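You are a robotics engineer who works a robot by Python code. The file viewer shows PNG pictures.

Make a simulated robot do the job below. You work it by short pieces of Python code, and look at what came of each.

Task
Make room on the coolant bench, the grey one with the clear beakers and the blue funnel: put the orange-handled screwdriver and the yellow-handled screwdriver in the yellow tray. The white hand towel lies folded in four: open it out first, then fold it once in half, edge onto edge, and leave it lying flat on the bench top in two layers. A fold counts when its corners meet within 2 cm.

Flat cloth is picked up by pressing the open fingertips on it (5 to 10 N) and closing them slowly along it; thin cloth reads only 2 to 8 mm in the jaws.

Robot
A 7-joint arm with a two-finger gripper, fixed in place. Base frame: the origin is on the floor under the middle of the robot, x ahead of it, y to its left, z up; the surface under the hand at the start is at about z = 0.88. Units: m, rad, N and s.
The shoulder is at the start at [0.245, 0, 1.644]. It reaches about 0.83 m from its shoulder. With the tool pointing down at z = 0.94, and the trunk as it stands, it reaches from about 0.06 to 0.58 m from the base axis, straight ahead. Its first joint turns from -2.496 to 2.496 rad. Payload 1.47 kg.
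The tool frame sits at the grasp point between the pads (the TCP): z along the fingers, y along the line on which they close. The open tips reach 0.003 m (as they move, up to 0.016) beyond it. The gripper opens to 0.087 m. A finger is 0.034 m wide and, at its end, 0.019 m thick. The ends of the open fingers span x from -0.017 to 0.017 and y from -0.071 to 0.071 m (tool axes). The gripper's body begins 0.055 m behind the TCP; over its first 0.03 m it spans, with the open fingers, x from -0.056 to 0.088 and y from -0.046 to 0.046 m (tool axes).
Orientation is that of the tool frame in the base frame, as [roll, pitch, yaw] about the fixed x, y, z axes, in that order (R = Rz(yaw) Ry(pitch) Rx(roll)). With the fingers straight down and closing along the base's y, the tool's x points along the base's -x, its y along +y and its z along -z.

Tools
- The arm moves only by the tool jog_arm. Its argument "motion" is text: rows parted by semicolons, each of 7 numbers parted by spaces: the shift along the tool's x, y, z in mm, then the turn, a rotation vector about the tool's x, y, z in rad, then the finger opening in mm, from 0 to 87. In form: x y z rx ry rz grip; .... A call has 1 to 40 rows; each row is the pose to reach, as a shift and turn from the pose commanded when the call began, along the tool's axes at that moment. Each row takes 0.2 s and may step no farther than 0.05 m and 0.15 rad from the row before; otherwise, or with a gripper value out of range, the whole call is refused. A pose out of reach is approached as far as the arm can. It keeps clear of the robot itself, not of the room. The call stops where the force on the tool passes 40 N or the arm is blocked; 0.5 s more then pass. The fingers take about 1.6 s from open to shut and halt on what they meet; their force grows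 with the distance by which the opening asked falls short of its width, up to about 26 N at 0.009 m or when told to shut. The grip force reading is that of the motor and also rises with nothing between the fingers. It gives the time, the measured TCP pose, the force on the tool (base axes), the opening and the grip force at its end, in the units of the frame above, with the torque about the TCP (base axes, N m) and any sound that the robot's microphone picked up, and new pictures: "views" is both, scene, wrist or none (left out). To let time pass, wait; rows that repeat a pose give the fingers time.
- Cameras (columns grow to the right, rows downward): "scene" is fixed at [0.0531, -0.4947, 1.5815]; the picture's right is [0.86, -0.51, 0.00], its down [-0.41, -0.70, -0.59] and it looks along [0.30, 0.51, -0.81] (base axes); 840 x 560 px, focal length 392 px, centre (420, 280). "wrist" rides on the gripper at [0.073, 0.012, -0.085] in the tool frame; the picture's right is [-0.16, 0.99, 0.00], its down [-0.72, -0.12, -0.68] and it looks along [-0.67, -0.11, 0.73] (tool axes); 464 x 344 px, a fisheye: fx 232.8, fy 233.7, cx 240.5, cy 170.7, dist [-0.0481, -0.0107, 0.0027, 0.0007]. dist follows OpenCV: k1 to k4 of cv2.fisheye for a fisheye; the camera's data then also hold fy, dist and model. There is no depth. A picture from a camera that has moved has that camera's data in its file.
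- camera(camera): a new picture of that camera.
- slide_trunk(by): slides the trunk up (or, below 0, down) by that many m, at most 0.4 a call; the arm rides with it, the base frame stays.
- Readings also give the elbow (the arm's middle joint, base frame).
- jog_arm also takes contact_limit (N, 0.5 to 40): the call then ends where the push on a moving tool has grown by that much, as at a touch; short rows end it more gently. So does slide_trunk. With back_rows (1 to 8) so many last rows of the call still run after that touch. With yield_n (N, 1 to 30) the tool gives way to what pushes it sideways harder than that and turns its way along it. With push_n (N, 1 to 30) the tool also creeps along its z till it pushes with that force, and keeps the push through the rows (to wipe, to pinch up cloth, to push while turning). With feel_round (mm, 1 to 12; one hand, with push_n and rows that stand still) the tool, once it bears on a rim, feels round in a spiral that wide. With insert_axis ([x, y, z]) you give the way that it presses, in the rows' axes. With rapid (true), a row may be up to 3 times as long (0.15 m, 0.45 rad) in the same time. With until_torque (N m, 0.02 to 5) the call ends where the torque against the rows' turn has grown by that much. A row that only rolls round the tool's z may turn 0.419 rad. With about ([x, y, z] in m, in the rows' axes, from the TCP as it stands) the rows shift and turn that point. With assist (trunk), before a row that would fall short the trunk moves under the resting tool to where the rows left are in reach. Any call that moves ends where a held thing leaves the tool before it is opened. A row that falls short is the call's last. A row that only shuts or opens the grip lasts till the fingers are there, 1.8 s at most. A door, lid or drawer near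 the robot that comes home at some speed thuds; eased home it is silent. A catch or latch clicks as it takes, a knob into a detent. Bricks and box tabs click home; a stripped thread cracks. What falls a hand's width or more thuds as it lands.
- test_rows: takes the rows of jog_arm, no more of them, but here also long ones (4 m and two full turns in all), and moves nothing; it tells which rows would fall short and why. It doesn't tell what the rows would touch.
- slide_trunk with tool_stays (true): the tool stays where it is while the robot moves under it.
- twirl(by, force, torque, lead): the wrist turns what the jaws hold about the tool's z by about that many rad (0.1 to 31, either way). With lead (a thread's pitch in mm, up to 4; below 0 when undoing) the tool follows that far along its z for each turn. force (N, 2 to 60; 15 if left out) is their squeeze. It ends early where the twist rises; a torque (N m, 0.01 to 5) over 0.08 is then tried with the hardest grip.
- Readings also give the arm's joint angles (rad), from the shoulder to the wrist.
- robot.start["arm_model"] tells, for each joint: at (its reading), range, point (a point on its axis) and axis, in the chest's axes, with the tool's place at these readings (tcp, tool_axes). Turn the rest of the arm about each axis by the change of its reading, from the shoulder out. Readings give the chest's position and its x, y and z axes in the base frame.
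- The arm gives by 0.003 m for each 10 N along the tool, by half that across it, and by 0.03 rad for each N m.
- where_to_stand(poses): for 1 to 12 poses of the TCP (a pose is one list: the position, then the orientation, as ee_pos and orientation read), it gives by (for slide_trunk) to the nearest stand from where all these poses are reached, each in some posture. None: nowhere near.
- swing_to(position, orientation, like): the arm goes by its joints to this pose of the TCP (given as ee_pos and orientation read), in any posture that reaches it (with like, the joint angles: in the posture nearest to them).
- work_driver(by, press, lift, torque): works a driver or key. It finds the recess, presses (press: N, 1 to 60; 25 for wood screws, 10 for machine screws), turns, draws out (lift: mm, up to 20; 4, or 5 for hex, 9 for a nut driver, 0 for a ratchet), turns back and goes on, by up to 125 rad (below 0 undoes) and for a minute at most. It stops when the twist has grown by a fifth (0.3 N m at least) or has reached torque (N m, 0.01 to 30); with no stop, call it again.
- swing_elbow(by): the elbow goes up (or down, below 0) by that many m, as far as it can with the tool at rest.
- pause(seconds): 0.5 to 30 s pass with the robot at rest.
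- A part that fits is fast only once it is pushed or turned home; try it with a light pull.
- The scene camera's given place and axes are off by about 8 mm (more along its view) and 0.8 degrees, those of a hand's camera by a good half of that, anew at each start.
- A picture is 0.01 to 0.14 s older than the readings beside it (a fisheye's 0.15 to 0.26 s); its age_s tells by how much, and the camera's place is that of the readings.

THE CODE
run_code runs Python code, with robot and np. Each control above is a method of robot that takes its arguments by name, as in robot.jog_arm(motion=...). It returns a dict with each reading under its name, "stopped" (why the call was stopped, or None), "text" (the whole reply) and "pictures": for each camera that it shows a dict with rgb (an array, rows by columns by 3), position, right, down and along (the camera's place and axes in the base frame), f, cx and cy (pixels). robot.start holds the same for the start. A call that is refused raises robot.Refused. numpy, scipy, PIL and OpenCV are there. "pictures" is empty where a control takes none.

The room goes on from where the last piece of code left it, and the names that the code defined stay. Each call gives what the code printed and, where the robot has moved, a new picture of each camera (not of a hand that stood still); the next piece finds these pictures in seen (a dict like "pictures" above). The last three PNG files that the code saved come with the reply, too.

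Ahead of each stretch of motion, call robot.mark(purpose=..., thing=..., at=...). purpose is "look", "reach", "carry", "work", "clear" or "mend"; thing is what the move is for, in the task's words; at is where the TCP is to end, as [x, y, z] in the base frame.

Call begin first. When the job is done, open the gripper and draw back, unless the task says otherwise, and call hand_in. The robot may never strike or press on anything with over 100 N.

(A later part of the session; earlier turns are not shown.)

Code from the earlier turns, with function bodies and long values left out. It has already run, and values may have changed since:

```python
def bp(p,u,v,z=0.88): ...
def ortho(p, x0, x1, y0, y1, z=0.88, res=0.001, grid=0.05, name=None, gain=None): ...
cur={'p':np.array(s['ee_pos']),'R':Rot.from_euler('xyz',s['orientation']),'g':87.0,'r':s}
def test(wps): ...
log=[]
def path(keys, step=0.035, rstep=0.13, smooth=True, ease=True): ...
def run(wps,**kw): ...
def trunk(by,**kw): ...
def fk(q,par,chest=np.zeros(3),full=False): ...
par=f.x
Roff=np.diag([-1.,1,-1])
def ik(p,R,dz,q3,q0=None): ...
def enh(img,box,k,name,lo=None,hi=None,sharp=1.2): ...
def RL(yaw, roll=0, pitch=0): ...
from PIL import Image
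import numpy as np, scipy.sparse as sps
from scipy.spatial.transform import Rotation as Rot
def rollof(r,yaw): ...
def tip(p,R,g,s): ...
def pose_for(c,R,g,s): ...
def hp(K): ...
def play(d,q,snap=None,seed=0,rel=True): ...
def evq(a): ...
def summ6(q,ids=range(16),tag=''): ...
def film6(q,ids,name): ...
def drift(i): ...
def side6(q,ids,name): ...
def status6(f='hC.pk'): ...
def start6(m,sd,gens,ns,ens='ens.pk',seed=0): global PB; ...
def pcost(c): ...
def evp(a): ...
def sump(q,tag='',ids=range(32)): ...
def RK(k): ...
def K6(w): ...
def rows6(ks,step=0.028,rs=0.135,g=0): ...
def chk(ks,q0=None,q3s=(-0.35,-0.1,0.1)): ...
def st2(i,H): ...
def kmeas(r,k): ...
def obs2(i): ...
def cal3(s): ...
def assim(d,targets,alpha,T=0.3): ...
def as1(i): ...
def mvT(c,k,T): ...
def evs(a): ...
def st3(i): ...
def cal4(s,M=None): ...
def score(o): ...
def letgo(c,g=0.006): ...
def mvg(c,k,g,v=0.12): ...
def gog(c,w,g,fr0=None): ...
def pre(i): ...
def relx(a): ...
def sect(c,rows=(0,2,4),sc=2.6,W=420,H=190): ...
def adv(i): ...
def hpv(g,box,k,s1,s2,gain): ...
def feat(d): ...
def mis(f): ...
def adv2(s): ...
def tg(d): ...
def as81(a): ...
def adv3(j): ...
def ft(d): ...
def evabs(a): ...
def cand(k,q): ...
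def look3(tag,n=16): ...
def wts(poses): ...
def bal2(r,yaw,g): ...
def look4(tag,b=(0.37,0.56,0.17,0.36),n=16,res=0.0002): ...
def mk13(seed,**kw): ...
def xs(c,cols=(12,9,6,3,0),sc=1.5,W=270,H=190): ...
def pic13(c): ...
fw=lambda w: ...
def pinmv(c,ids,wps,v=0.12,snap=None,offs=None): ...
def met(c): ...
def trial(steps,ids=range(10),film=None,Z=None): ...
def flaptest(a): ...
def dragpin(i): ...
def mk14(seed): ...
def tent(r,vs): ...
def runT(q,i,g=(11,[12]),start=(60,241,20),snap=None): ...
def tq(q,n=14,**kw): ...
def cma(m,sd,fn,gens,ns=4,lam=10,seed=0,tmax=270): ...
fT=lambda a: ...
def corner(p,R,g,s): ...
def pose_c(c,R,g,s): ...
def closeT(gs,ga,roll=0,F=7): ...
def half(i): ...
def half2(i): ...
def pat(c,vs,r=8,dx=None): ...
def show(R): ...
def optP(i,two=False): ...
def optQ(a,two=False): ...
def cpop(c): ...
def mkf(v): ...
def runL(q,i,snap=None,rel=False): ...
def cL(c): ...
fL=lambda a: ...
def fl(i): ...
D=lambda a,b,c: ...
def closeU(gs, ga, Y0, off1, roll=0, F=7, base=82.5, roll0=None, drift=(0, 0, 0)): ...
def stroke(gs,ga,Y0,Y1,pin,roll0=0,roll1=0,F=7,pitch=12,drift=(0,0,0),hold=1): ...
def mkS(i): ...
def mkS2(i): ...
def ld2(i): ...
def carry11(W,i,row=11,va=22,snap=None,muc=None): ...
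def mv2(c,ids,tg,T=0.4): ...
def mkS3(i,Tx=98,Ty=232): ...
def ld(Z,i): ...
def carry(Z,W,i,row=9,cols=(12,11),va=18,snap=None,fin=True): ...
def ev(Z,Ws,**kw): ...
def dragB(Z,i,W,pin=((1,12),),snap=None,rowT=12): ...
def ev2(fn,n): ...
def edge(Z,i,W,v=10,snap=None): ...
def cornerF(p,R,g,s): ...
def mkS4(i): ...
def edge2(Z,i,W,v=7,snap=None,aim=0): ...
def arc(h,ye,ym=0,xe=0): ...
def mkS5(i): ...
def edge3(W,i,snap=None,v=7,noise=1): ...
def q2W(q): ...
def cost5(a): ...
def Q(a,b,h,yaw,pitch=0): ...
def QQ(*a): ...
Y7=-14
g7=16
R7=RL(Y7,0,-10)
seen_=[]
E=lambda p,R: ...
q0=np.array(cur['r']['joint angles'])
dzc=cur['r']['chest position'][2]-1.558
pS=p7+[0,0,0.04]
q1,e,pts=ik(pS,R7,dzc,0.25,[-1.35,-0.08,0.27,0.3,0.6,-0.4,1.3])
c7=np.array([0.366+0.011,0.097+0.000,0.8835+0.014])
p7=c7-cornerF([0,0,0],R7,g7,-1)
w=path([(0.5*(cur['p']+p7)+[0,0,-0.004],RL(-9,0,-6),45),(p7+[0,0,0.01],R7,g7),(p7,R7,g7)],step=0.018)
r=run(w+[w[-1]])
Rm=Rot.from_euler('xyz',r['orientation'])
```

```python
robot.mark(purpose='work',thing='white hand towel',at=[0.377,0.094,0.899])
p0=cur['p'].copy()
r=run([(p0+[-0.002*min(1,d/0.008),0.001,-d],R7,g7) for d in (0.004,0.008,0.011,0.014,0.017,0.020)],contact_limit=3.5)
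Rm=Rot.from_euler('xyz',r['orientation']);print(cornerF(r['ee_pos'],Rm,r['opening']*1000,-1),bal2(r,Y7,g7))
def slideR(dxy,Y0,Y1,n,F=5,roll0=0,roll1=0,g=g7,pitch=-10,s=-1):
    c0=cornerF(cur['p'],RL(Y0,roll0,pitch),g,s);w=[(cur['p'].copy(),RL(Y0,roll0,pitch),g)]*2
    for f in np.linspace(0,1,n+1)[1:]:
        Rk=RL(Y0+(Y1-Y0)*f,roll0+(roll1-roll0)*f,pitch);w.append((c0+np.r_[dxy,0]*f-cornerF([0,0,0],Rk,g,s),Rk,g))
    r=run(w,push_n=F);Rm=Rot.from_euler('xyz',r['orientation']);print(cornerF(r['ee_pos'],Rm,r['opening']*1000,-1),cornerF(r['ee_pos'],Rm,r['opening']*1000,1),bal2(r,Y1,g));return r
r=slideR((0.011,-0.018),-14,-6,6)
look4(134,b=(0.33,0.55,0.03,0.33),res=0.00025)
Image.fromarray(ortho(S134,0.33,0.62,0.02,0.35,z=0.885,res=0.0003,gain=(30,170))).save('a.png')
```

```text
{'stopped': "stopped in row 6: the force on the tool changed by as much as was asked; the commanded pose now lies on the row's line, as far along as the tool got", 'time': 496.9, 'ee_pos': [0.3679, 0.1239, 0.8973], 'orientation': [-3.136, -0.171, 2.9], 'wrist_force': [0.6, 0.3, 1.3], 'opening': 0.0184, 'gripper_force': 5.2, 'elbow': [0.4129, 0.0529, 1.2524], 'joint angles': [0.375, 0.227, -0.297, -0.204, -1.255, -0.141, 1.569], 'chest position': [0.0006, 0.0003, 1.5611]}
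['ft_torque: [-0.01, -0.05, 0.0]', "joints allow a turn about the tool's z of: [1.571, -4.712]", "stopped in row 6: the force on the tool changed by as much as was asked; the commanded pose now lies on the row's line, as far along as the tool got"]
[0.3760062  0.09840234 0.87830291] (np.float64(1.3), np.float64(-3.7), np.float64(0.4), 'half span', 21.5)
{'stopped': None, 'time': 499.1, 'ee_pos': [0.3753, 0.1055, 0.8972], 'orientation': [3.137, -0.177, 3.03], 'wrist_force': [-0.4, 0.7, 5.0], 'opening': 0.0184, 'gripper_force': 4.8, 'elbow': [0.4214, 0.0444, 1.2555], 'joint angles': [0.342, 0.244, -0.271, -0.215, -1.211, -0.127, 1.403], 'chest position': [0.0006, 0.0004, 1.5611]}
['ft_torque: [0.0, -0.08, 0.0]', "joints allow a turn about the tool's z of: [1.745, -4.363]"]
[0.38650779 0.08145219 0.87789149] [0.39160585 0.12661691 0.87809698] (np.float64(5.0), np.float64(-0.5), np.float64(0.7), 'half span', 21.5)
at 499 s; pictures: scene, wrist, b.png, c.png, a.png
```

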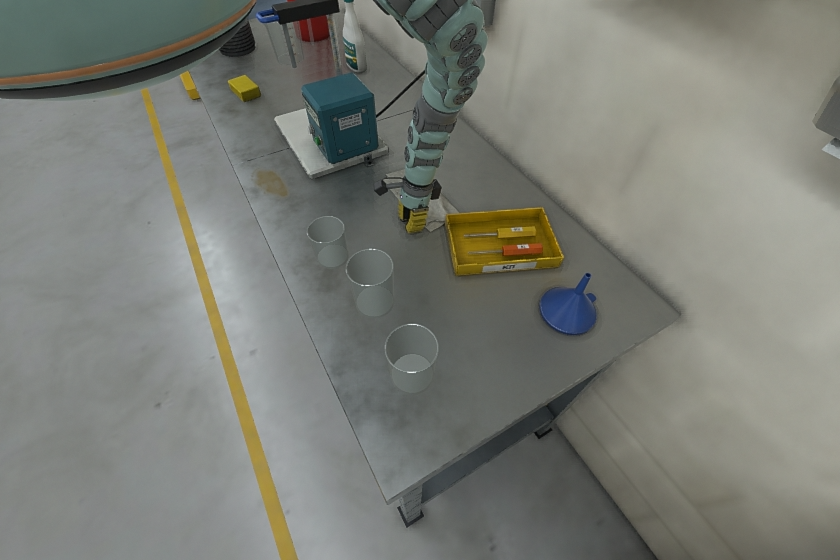

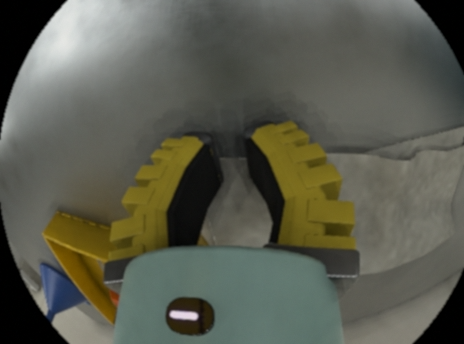

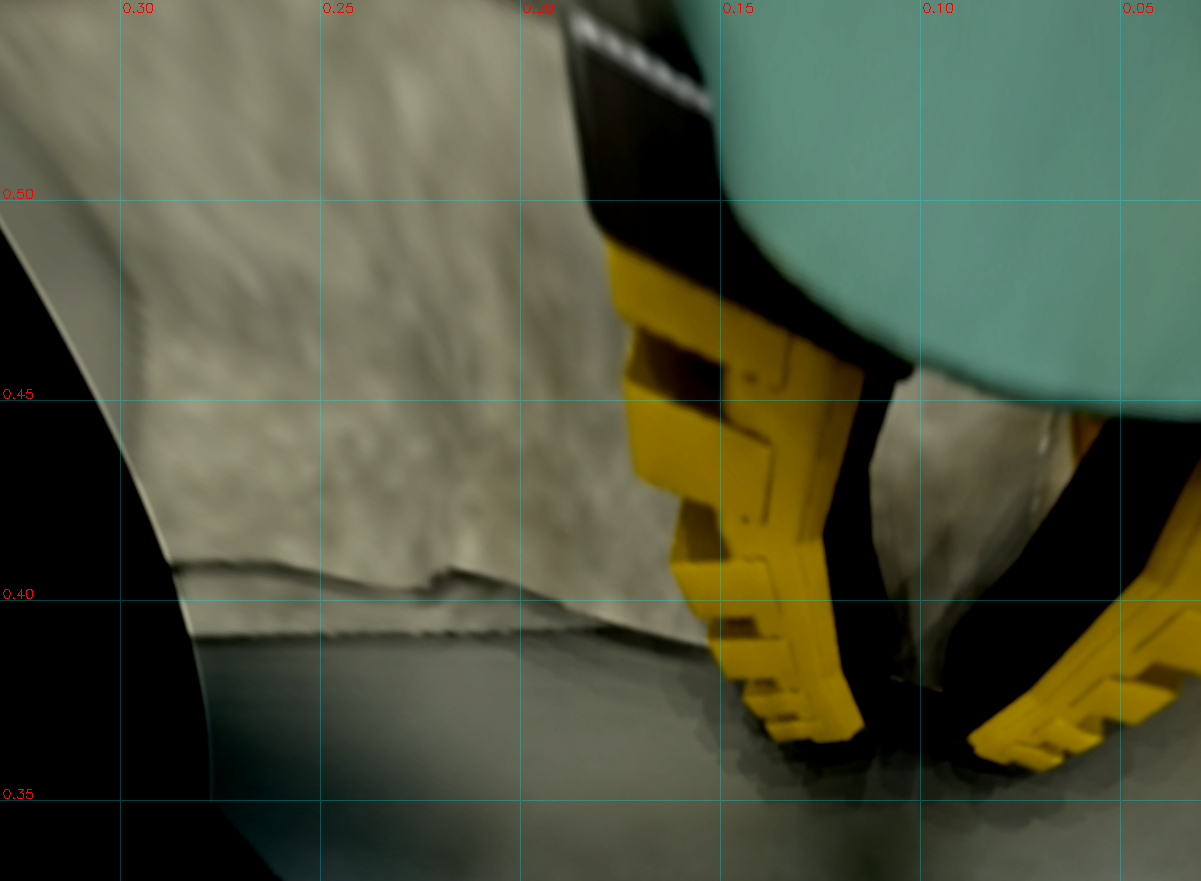

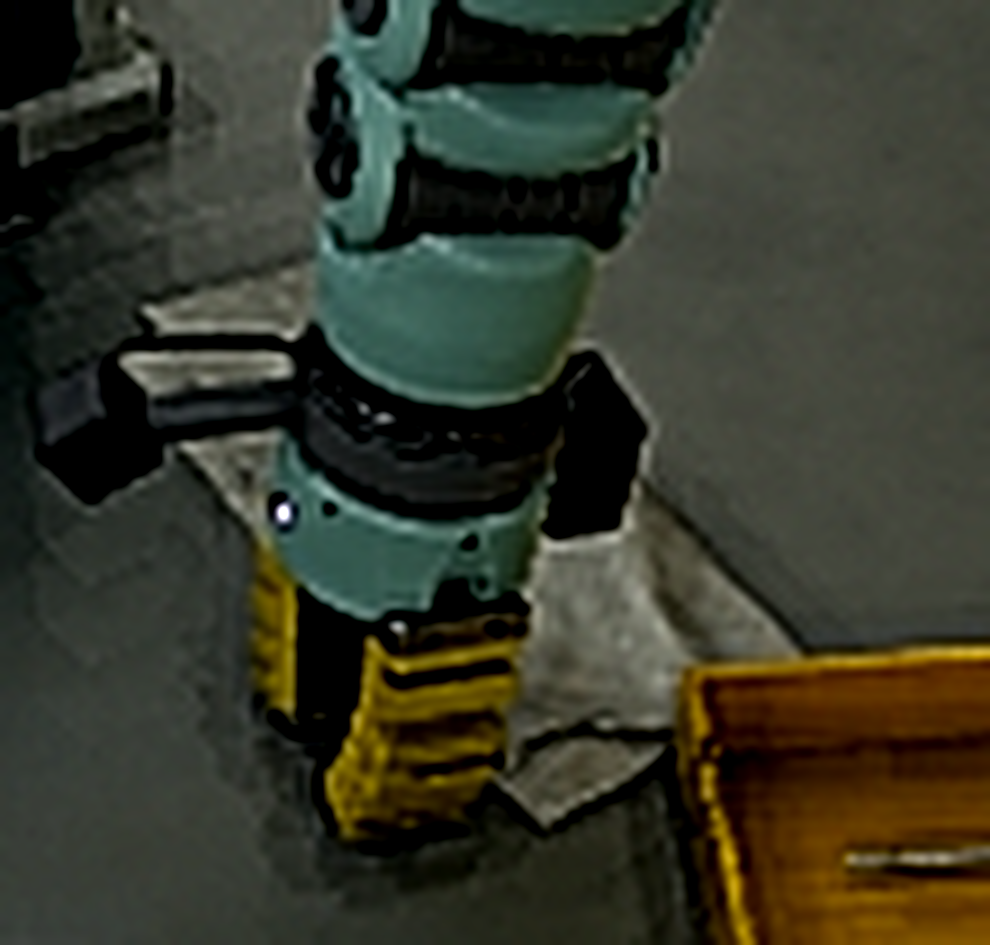

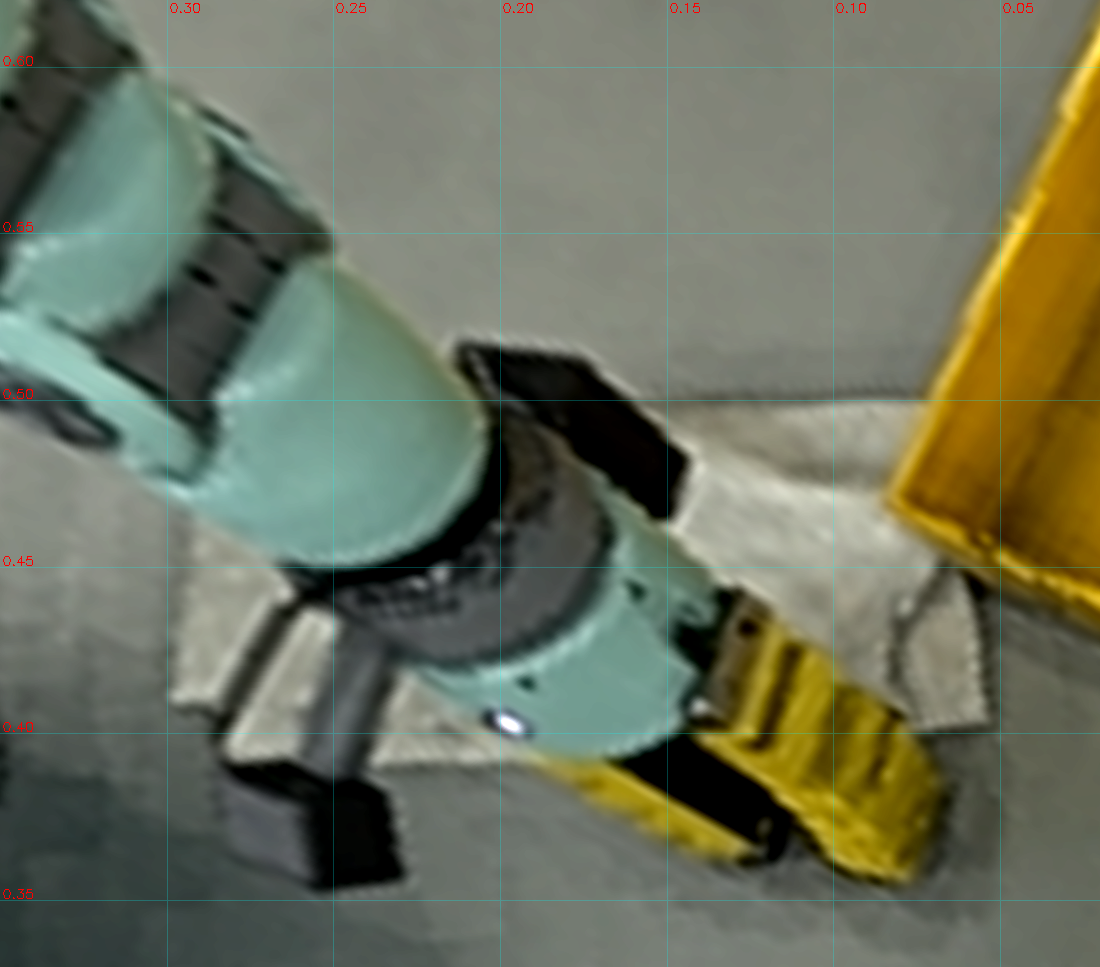

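```python
for z in (0.915,0.92,0.925): print(bp(S134,445.8,214.8,z)+[0.003,0.006,0])
Y8=83;g8=42;R8=RL(Y8,0,0)
p8=pose_for(np.array([0.383,0.099,0.8835+0.028]),R8,g8,1);print(p8,tip(p8,R8,g8,-1))
p0=cur['p'].copy();Rc=RL(-6,0,-10)
w=[(p0+[0,0,0.004],Rc,16),(p0+[0,0,0.012],Rc,20)]
cur0=dict(cur);cur.update(p=w[-1][0],R=Rc,g=20)
w+=path([(p0+[0.004,0,0.036],RL(8,0,-7),24),(0.5*(p0+p8)+[0,0.003,0.03],RL(45,0,-3),32),(p8+[0,0,0.006],RL(76,0,0),g8),(p8,R8,g8)],step=0.02,rstep=0.14,ease=False)
cur.update(cur0);t=test(w+[(p8-[0,0,0.03],R8,g8),(p8+[0.03,0,-0.03],R8,g8)]);print(len(w),t)
if 'every row' in str(t):
    robot.mark(purpose='reach',thing='white hand towel',at=[round(float(v),3) for v in p8-[0,0,0.028]])
    r=run(w+[w[-1]])
    look4(135,b=(0.34,0.56,0.01,0.20),res=0.0002)
    enh(W135['rgb'],(60,0,420,220),3,'a.png',sharp=0.8)
```

```text
[0.45222444 0.06337215 0.915     ]
[0.44925277 0.05923057 0.92      ]
[0.44628109 0.055089   0.925     ]
[0.41762001 0.0947492  0.9261046 ] [0.45224002 0.09049839 0.9115    ]
14 would fall short: row 7, 8, 9, 10, 11 (row 7: joint 4 at its end (1 is at the shoulder); short by 0.002 m and 0.07 rad; another posture of the arm reaches the last pose; with assist the robot looks for a place from which the rows are in reach)
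at 499 s; pictures: scene, wrist
```

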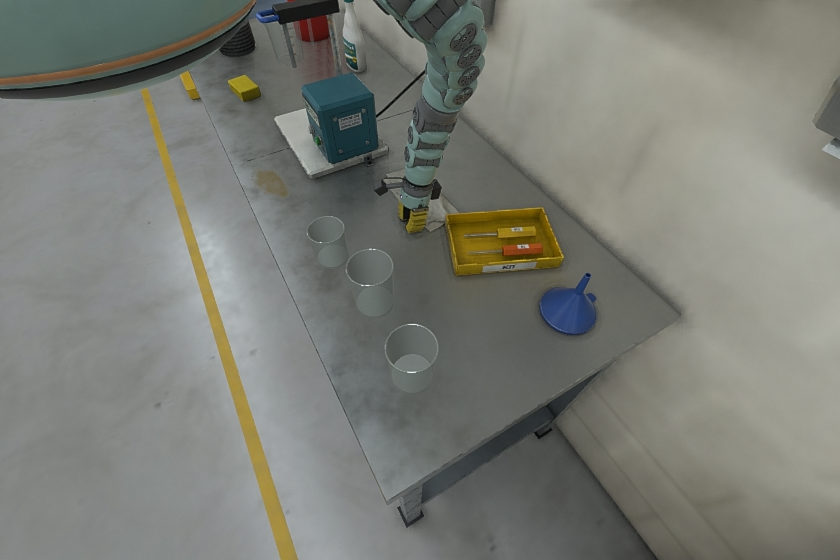

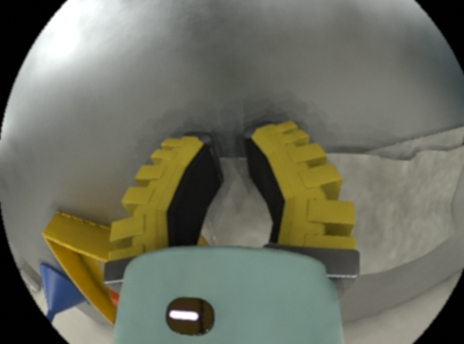

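```python
print(cur)
look4(135,b=(0.33,0.56,0.02,0.34),res=0.0004)
```

```text
{'p': array([0.3753, 0.1055, 0.8972]), 'R': Rotation.from_matrix(array([[-0.97825353,  0.11216364, -0.17446875],
                            [ 0.10962132,  0.99367946,  0.02417204],
                            [ 0.17607724,  0.00452088, -0.98436597]])), 'g': 16, 'r': {'stopped': None, 'text': "time: 499.1\nee_pos: [0.3753, 0.1055, 0.8972]\norientation: [3.137, -0.177, 3.03]\nwrist_force: [-0.4, 0.7, 5.0]\nft_torque: [0.0, -0.08, 0.0]\nopening: 0.0184\ngripper_force: 4.8\njoint angles: [0.342, 0.244, -0.271, -0.215, -1.211, -0.127, 1.403]\nelbow: [0.4214, 0.0444, 1.2555]\njoints allow a turn about the tool's z of: [1.745, -4.363]\ntrunk travel left (down, up): [-0.936, 0.304]\nchest position: [0.0006, 0.0004, 1.5611]\nchest axes: [[1.0, 0.0, 0.0004], [0.0, 1.0, 0.0002], [-0.0004, -0.0002, 1.0]]", 'time': 499.1, 'ee_pos': [0.3753, 0.1055, 0.8972], 'orientation': [3.137, -0.177, 3.03], 'wrist_force': [-0.4, 0.7, 5.0], 'ft_torque': [0.0, -0.08, 0.0], 'opening': 0.0184, 'gripper_force': 4.8, 'joint angles': [0.342, 0.244, -0.271, -0.215, -1.211, -0.127, 1.403], 'elbow': [0.4214, 0.0444, 1.2555], "joints allow a turn about the tool's z of": [1.745, -4.363], 'trunk travel left (down, up)': [-0.936, 0.304], 'chest position': [0.0006, 0.0004, 1.5611], 'chest axes': [[1.0, 0.0, 0.0004], [0.0, 1.0, 0.0002], [-0.0004, -0.0002, 1.0]], 'pictures': {}}}
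at 499 s; pictures: a.png, b.png, c.png
```

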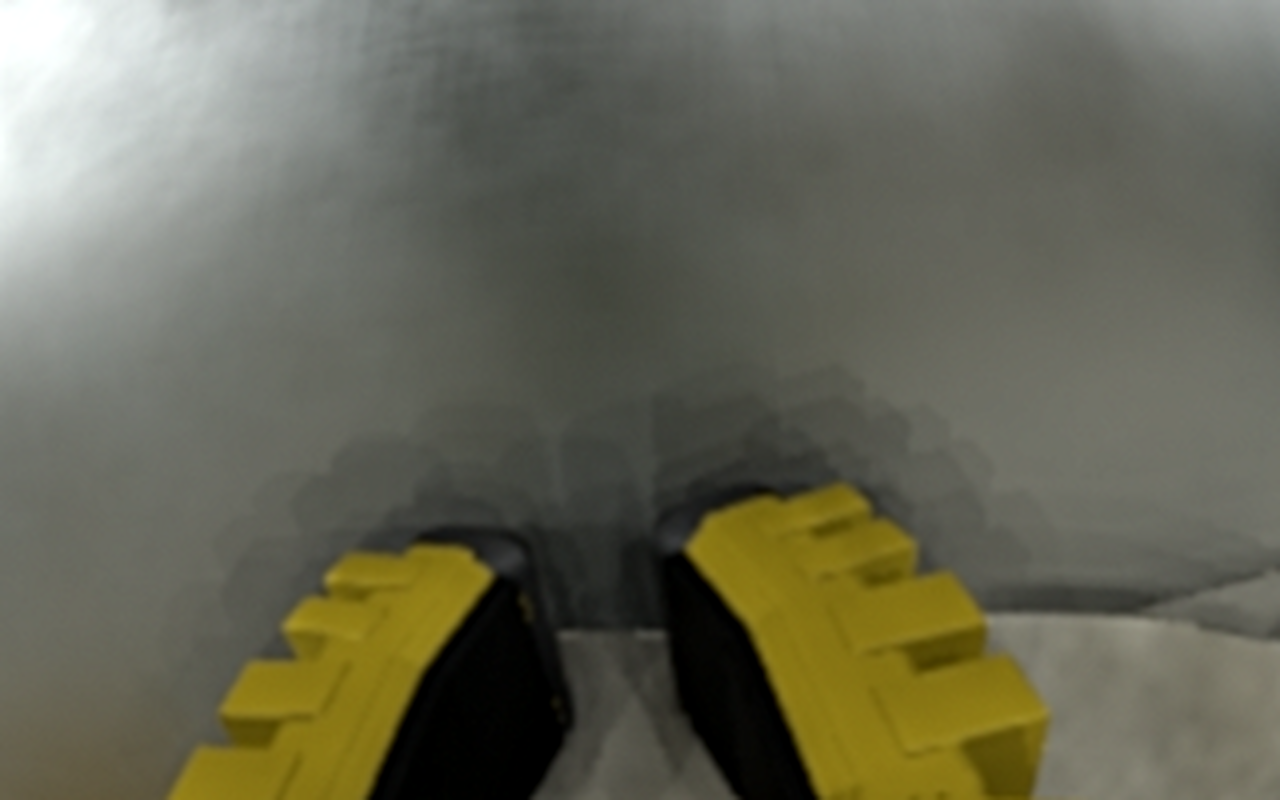

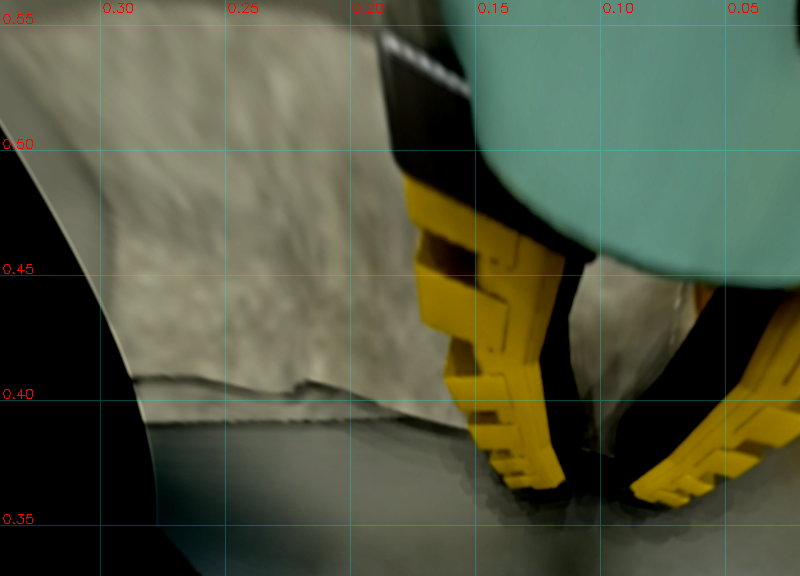

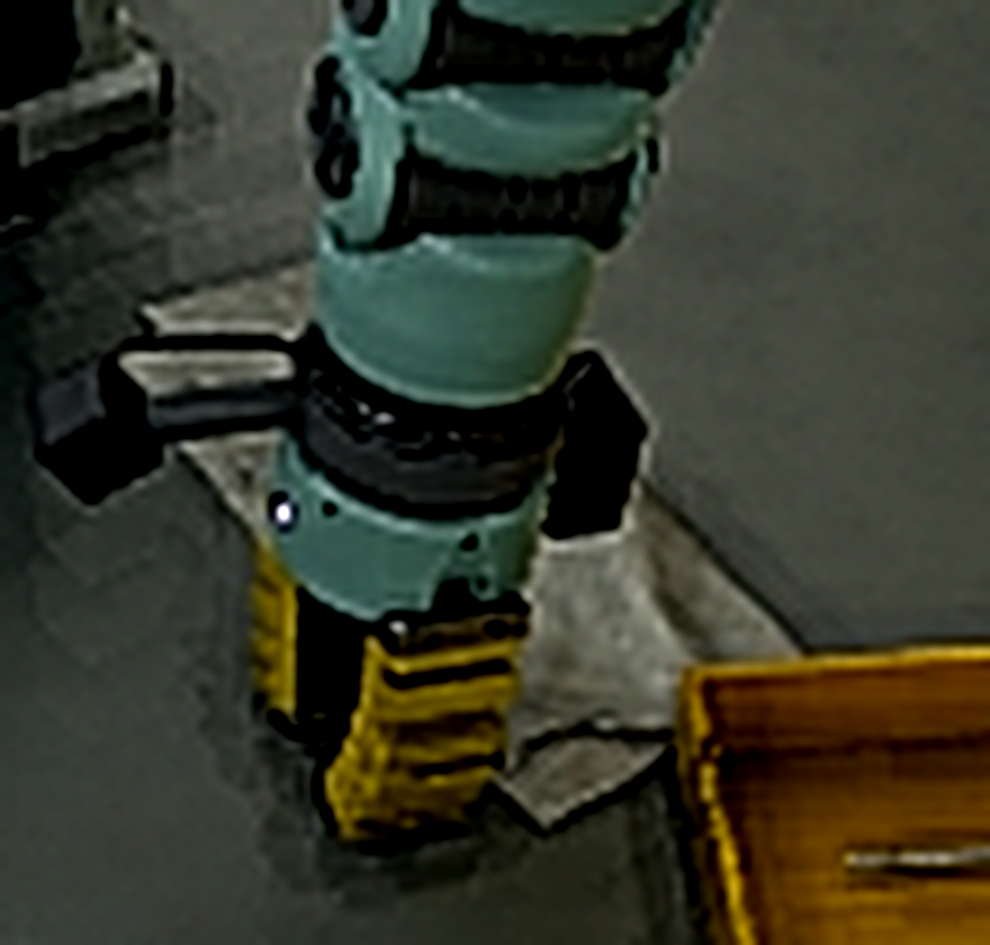

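```python
robot.mark(purpose='mend',thing='white hand towel',at=[float(v) for v in p8])
print(p8,g8)
p0=cur['p'].copy()
r=run([(p0+[0,0,0.004],cur['R'],20),(p0+[0,0,0.009],cur['R'],20)]);print(r['stopped'],r['ee_pos'],r['wrist_force'])
r=trunk(0.03);print(r['stopped'],r['ee_pos'],r['chest position'],r['joint angles'])
w=path([(np.array([0.395,0.103,0.934]),RL(40,0,-4),30),(p8,R8,g8)],rstep=0.14)
print(len(w),test(w))
```

```text
[0.41762001 0.0947492  0.9261046 ] 42
{'stopped': None, 'time': 500.3, 'ee_pos': [0.3745, 0.1033, 0.9056], 'orientation': [-3.14, -0.177, 3.029], 'wrist_force': [0.4, -0.4, -0.6], 'opening': 0.0221, 'gripper_force': 4.9, 'elbow': [0.4295, 0.044, 1.2641], 'joint angles': [0.347, 0.26, -0.286, -0.234, -1.272, -0.124, 1.508], 'chest position': [0.0005, 0.0003, 1.5611]}
['ft_torque: [-0.03, -0.01, 0.01]', "joints allow a turn about the tool's z of: [1.745, -4.538]"]
None [0.3745, 0.1033, 0.9056] [0.4, -0.4, -0.6]
{'stopped': None, 'time': 501.2, 'ee_pos': [0.3745, 0.1036, 0.9343], 'orientation': [-3.14, -0.177, 3.029], 'wrist_force': [-0.5, -0.4, -0.7], 'opening': 0.0221, 'gripper_force': 4.5, 'elbow': [0.4276, 0.044, 1.2923], 'joint angles': [0.347, 0.26, -0.284, -0.234, -1.274, -0.124, 1.508], 'chest position': [-0.0, -0.0003, 1.5904]}
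['ft_torque: [0.0, -0.01, -0.03]']
None [0.3745, 0.1036, 0.9343] [-0.0, -0.0003, 1.5904] [0.347, 0.26, -0.284, -0.234, -1.274, -0.124, 1.508]
13 every row is in reach
at 501 s; pictures: scene, wrist
```

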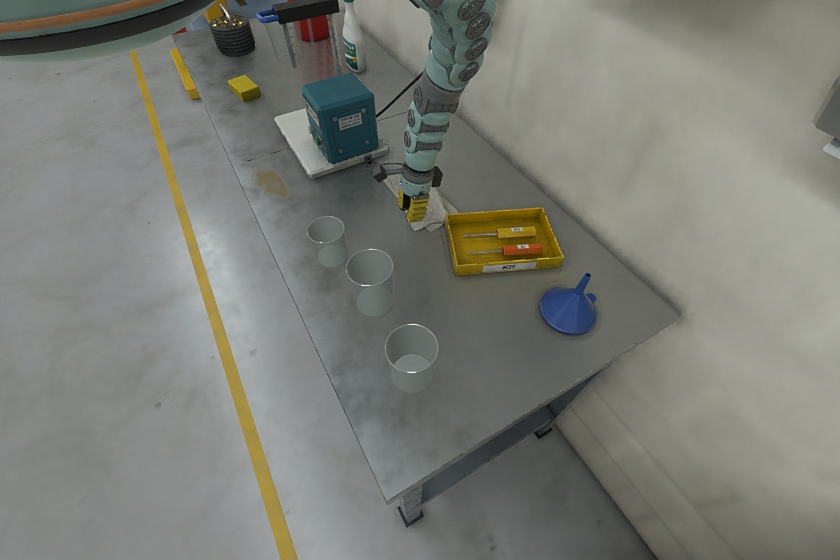

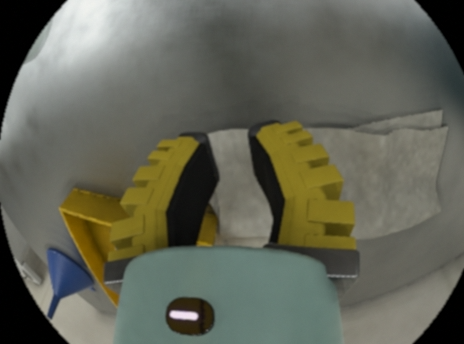

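```python
r=run(w);print(r['stopped'],r['ee_pos'],r['wrist_force'],r['joint angles'])
look4(136,b=(0.33,0.56,0.02,0.34),res=0.0004)
```

```text
{'stopped': None, 'time': 504.8, 'ee_pos': [0.4162, 0.0948, 0.9291], 'orientation': [-3.136, 0.006, -1.69], 'wrist_force': [0.0, -0.8, 0.4], 'opening': 0.0436, 'gripper_force': 4.2, 'elbow': [0.4381, 0.0654, 1.2983], 'joint angles': [0.016, 0.293, -0.183, -0.251, -1.972, -0.082, 0.801], 'chest position': [-0.0, -0.0003, 1.5899]}
['ft_torque: [-0.01, -0.01, -0.02]', "joints allow a turn about the tool's z of: [3.316, -4.887]"]
None [0.4162, 0.0948, 0.9291] [0.0, -0.8, 0.4] [0.016, 0.293, -0.183, -0.251, -1.972, -0.082, 0.801]
at 505 s; pictures: scene, wrist, a.png, b.png, c.png
```

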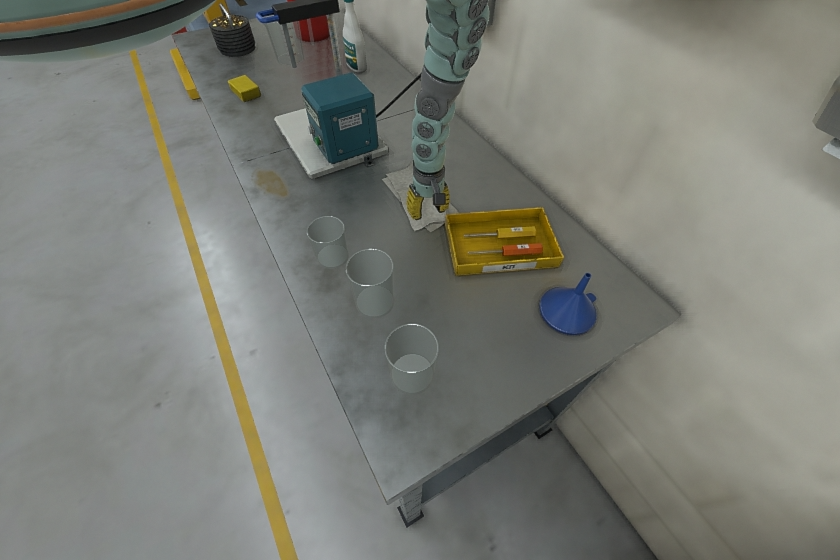

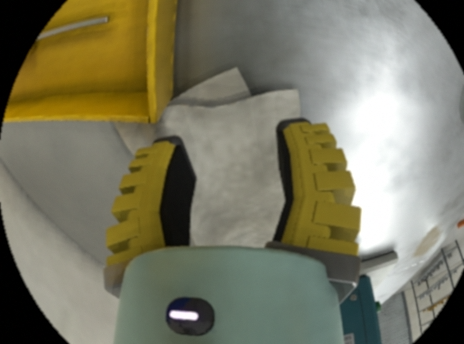

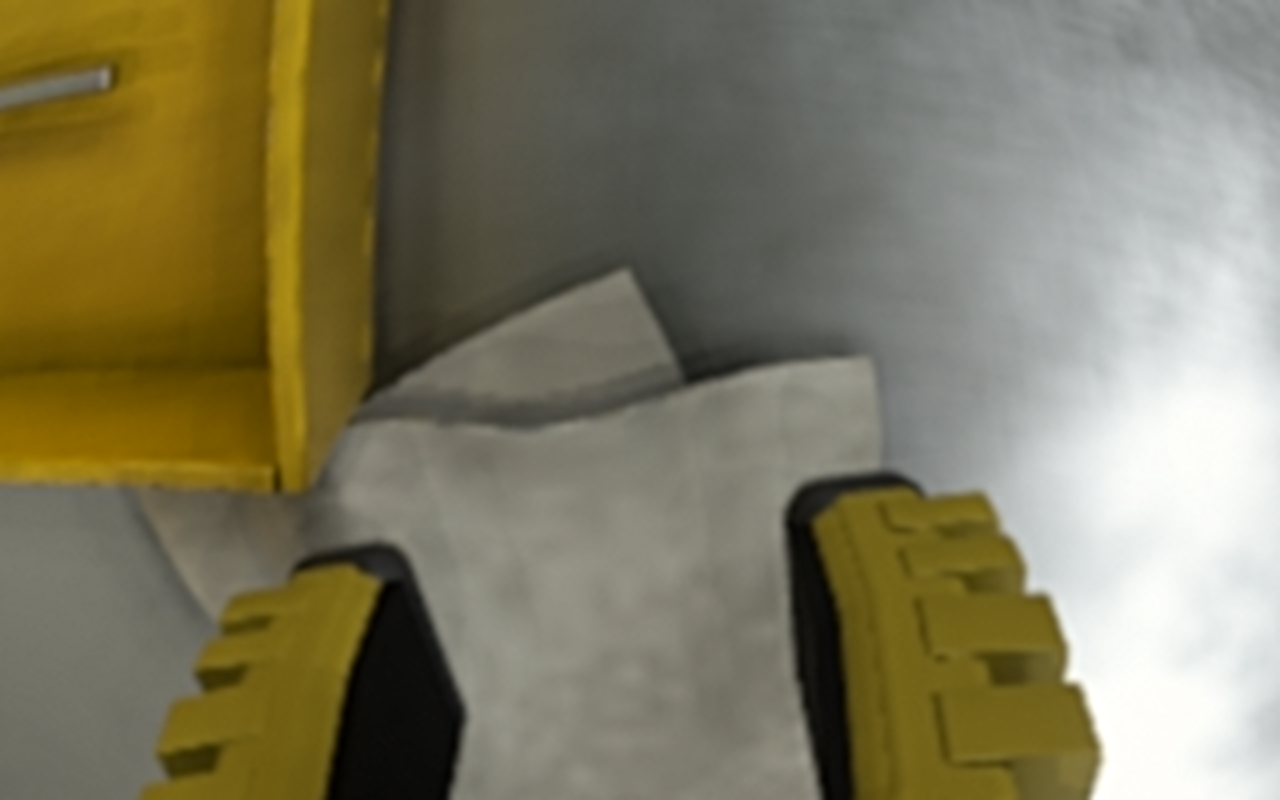

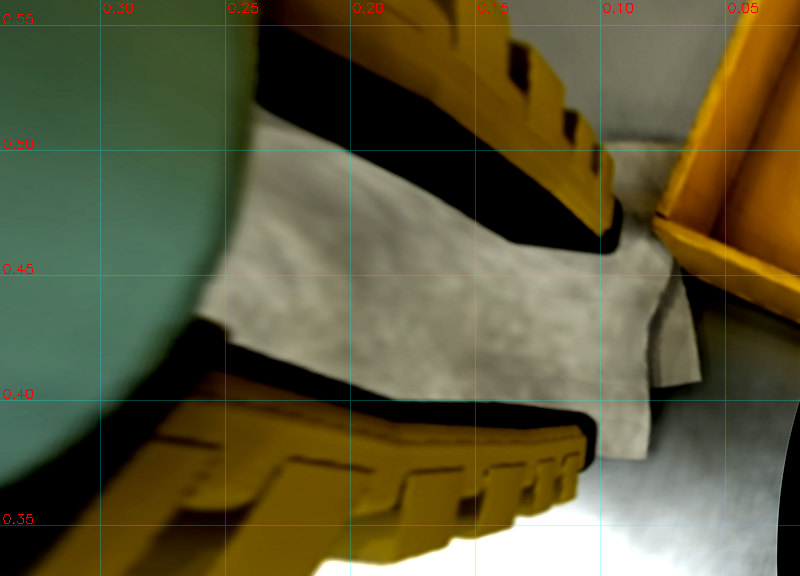

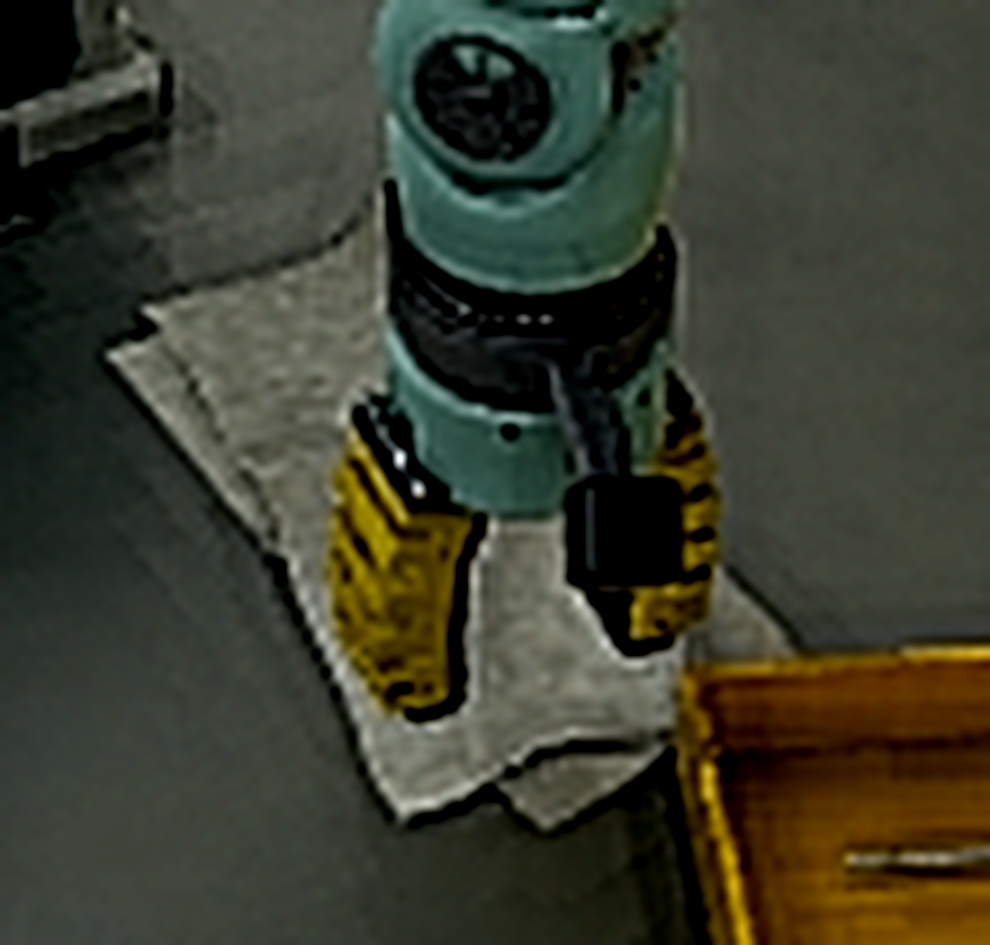

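```python
robot.mark(purpose='work',thing='white hand towel',at=[0.416,0.095,0.897])
R1=RL(83,-1.0,0);g=42
p1=pose_for([0.381,0.099,0.8815],R1,g,1);print(p1,tip(p1,R1,g,-1))
pa=p1.copy();pa[2]=0.908;pb=p1.copy();pb[2]=0.893
w=[(0.5*(cur['p']+pa),R1,g),(pa,R1,g)];print(test(w+[(pb,R1,g)]))
r=run(w)
r=run([(pa*(1-f)+pb*f,R1,g) for f in (0.33,0.66,1)],contact_limit=4)
print(r['stopped'],r['ee_pos'],bal2(r,83,g),rollof(r,83))
look4(137,b=(0.35,0.52,0.03,0.2),res=0.0002)
```

```text
[0.41536175 0.09478091 0.89671112] [0.45022947 0.09049969 0.88271748]
every row is in reach
{'stopped': None, 'time': 505.9, 'ee_pos': [0.4154, 0.0944, 0.9079], 'orientation': [-3.118, 0.007, -1.688], 'wrist_force': [0.0, -0.5, -0.2], 'opening': 0.0436, 'gripper_force': 4.1, 'elbow': [0.4181, 0.0756, 1.2791], 'joint angles': [-0.241, 0.264, -0.089, -0.202, -1.805, -0.045, 0.717], 'chest position': [-0.0, -0.0003, 1.5899]}
['ft_torque: [-0.01, -0.01, -0.02]', "joints allow a turn about the tool's z of: [3.491, -4.887]"]
{'stopped': "stopped in row 3: the force on the tool changed by as much as was asked; the commanded pose now lies on the row's line, as far along as the tool got", 'time': 507.3, 'ee_pos': [0.4154, 0.0945, 0.8986], 'orientation': [-3.118, 0.003, -1.684], 'wrist_force': [0.5, -0.4, 3.8], 'opening': 0.0436, 'gripper_force': 4.0, 'elbow': [0.4063, 0.0685, 1.2675], 'joint angles': [-0.166, 0.229, -0.103, -0.154, -1.22, -0.059, 0.054], 'chest position': [0.0001, -0.0003, 1.59]}
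['ft_torque: [-0.02, 0.02, 0.0]', "joints allow a turn about the tool's z of: [3.491, -2.967]", "stopped in row 3: the force on the tool changed by as much as was asked; the commanded pose now lies on the row's line, as far along as the tool got"]
stopped in row 3: the force on the tool changed by as much as was asked; the commanded pose now lies on the row's line, as far along as the tool got [0.4154, 0.0945, 0.8986] (np.float64(3.8), np.float64(6.7), np.float64(-0.5), 'half span', 34.9) (np.float64(-1.3500384417121414), np.float64(0.18395548306385284))
at 507 s; pictures: scene, wrist, a.png, b.png, c.png
```

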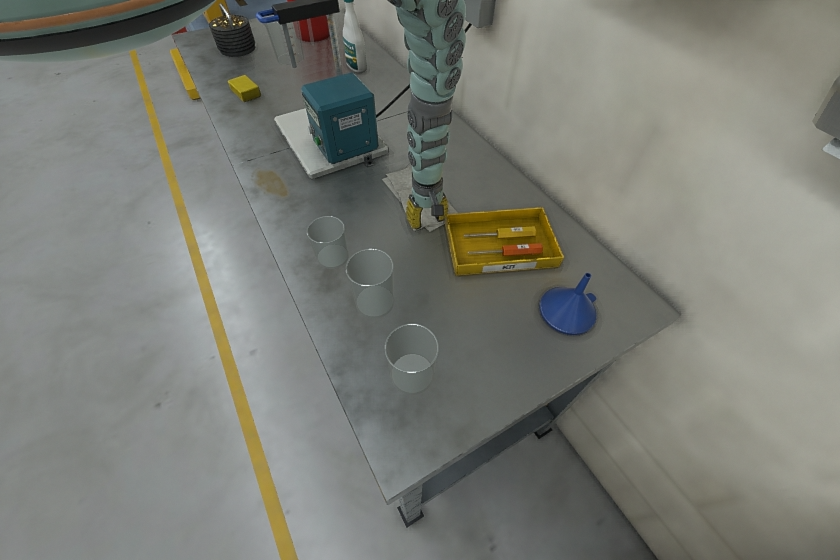

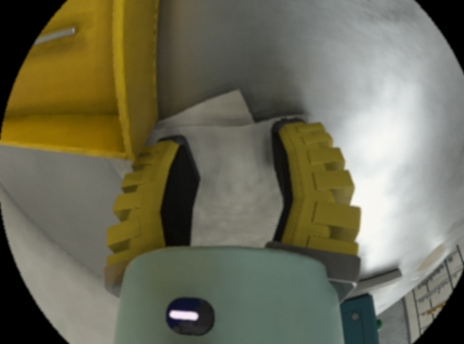

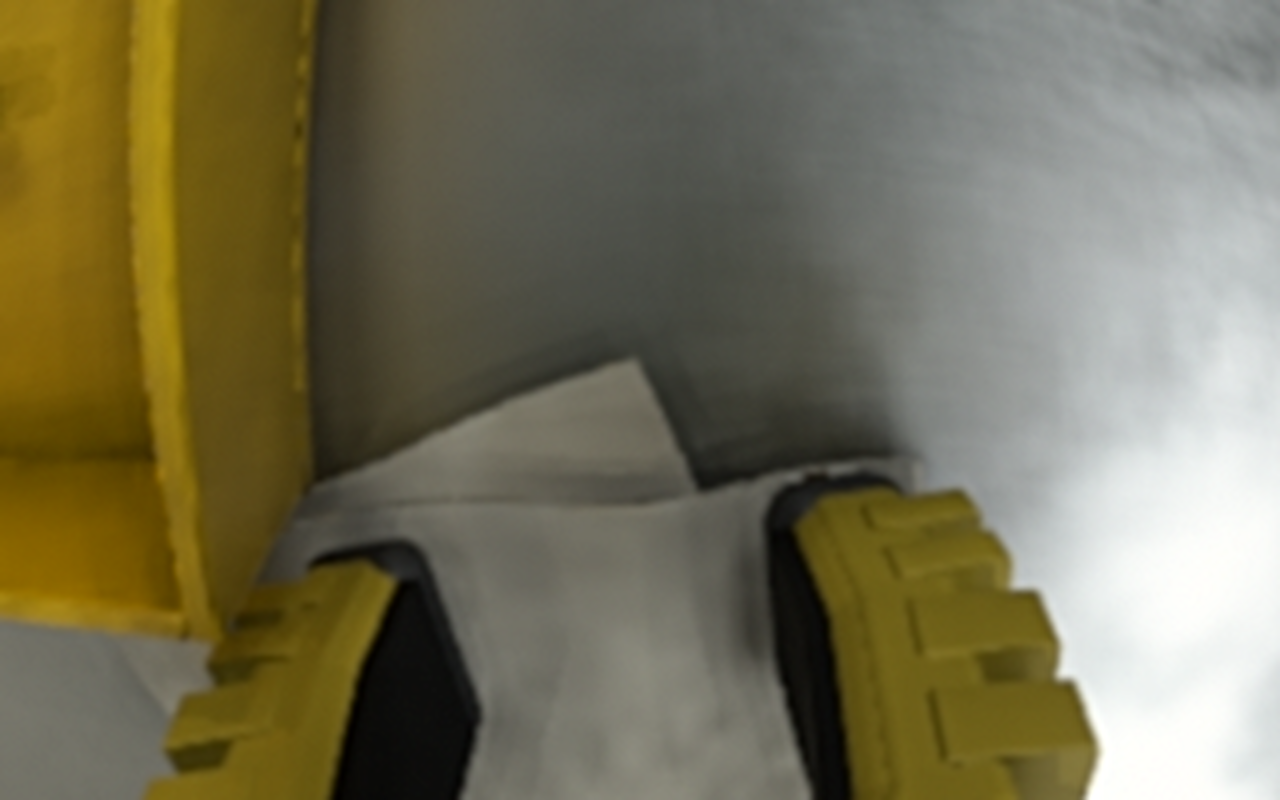

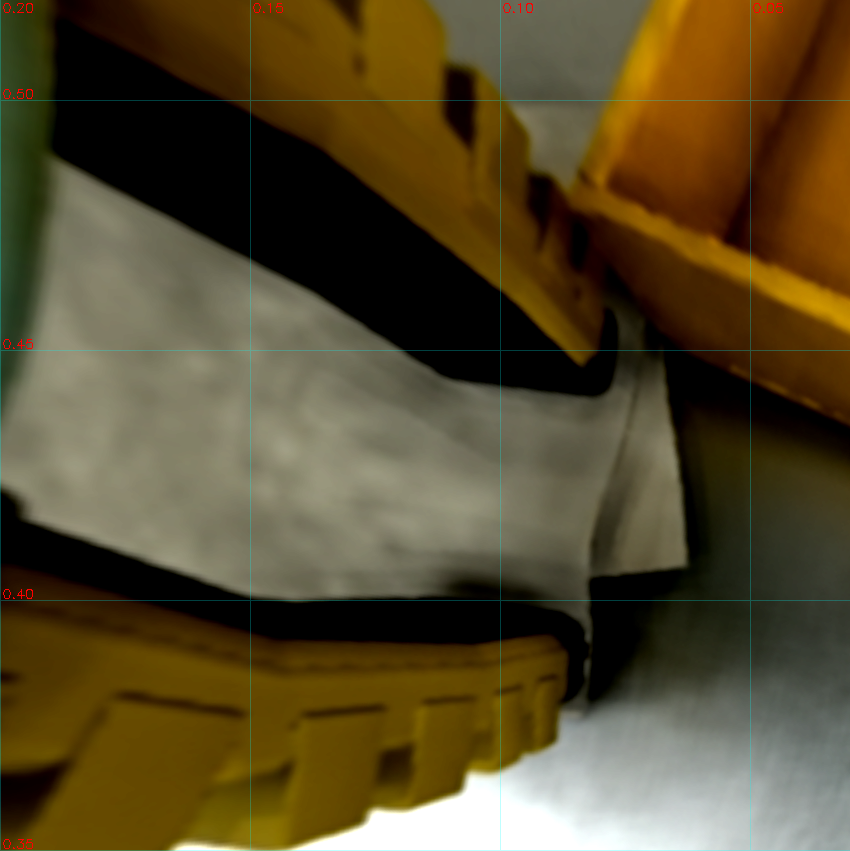

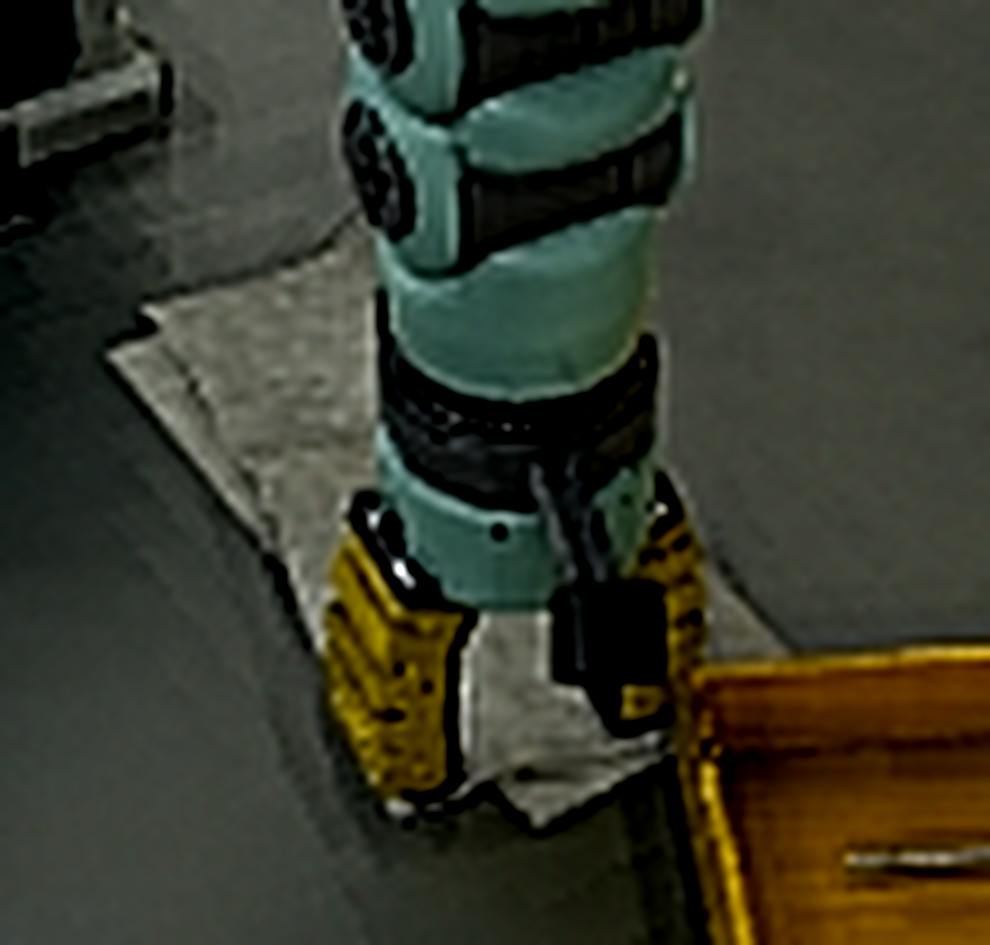

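```python
cur['R']=RL(83,-1.0,0)
r=stroke([39,36,33,30,27],42,83,83,-1,roll0=-1.0,roll1=-0.5,F=6,pitch=0)
print(r['stopped'])
look4(138,b=(0.35,0.52,0.03,0.2),res=0.0002)
```

```text
{'stopped': None, 'time': 509.3, 'ee_pos': [0.4239, 0.0945, 0.8978], 'orientation': [-3.13, 0.005, -1.688], 'wrist_force': [-0.4, 0.5, 6.3], 'opening': 0.0287, 'gripper_force': 5.0, 'elbow': [0.4059, 0.0616, 1.264], 'joint angles': [-0.024, 0.213, -0.138, -0.124, -1.0, -0.087, -0.281], 'chest position': [0.0001, -0.0002, 1.5901]}
['ft_torque: [-0.03, -0.01, 0.03]', "joints allow a turn about the tool's z of: [4.538, -2.618]"]
(np.float64(6.3), np.float64(-3.3), np.float64(0.5), 'half span', 27.2) (np.float64(-0.6627635325060105), np.float64(0.28975553860820485))
None
at 509 s; pictures: scene, wrist, a.png, b.png, c.png
```

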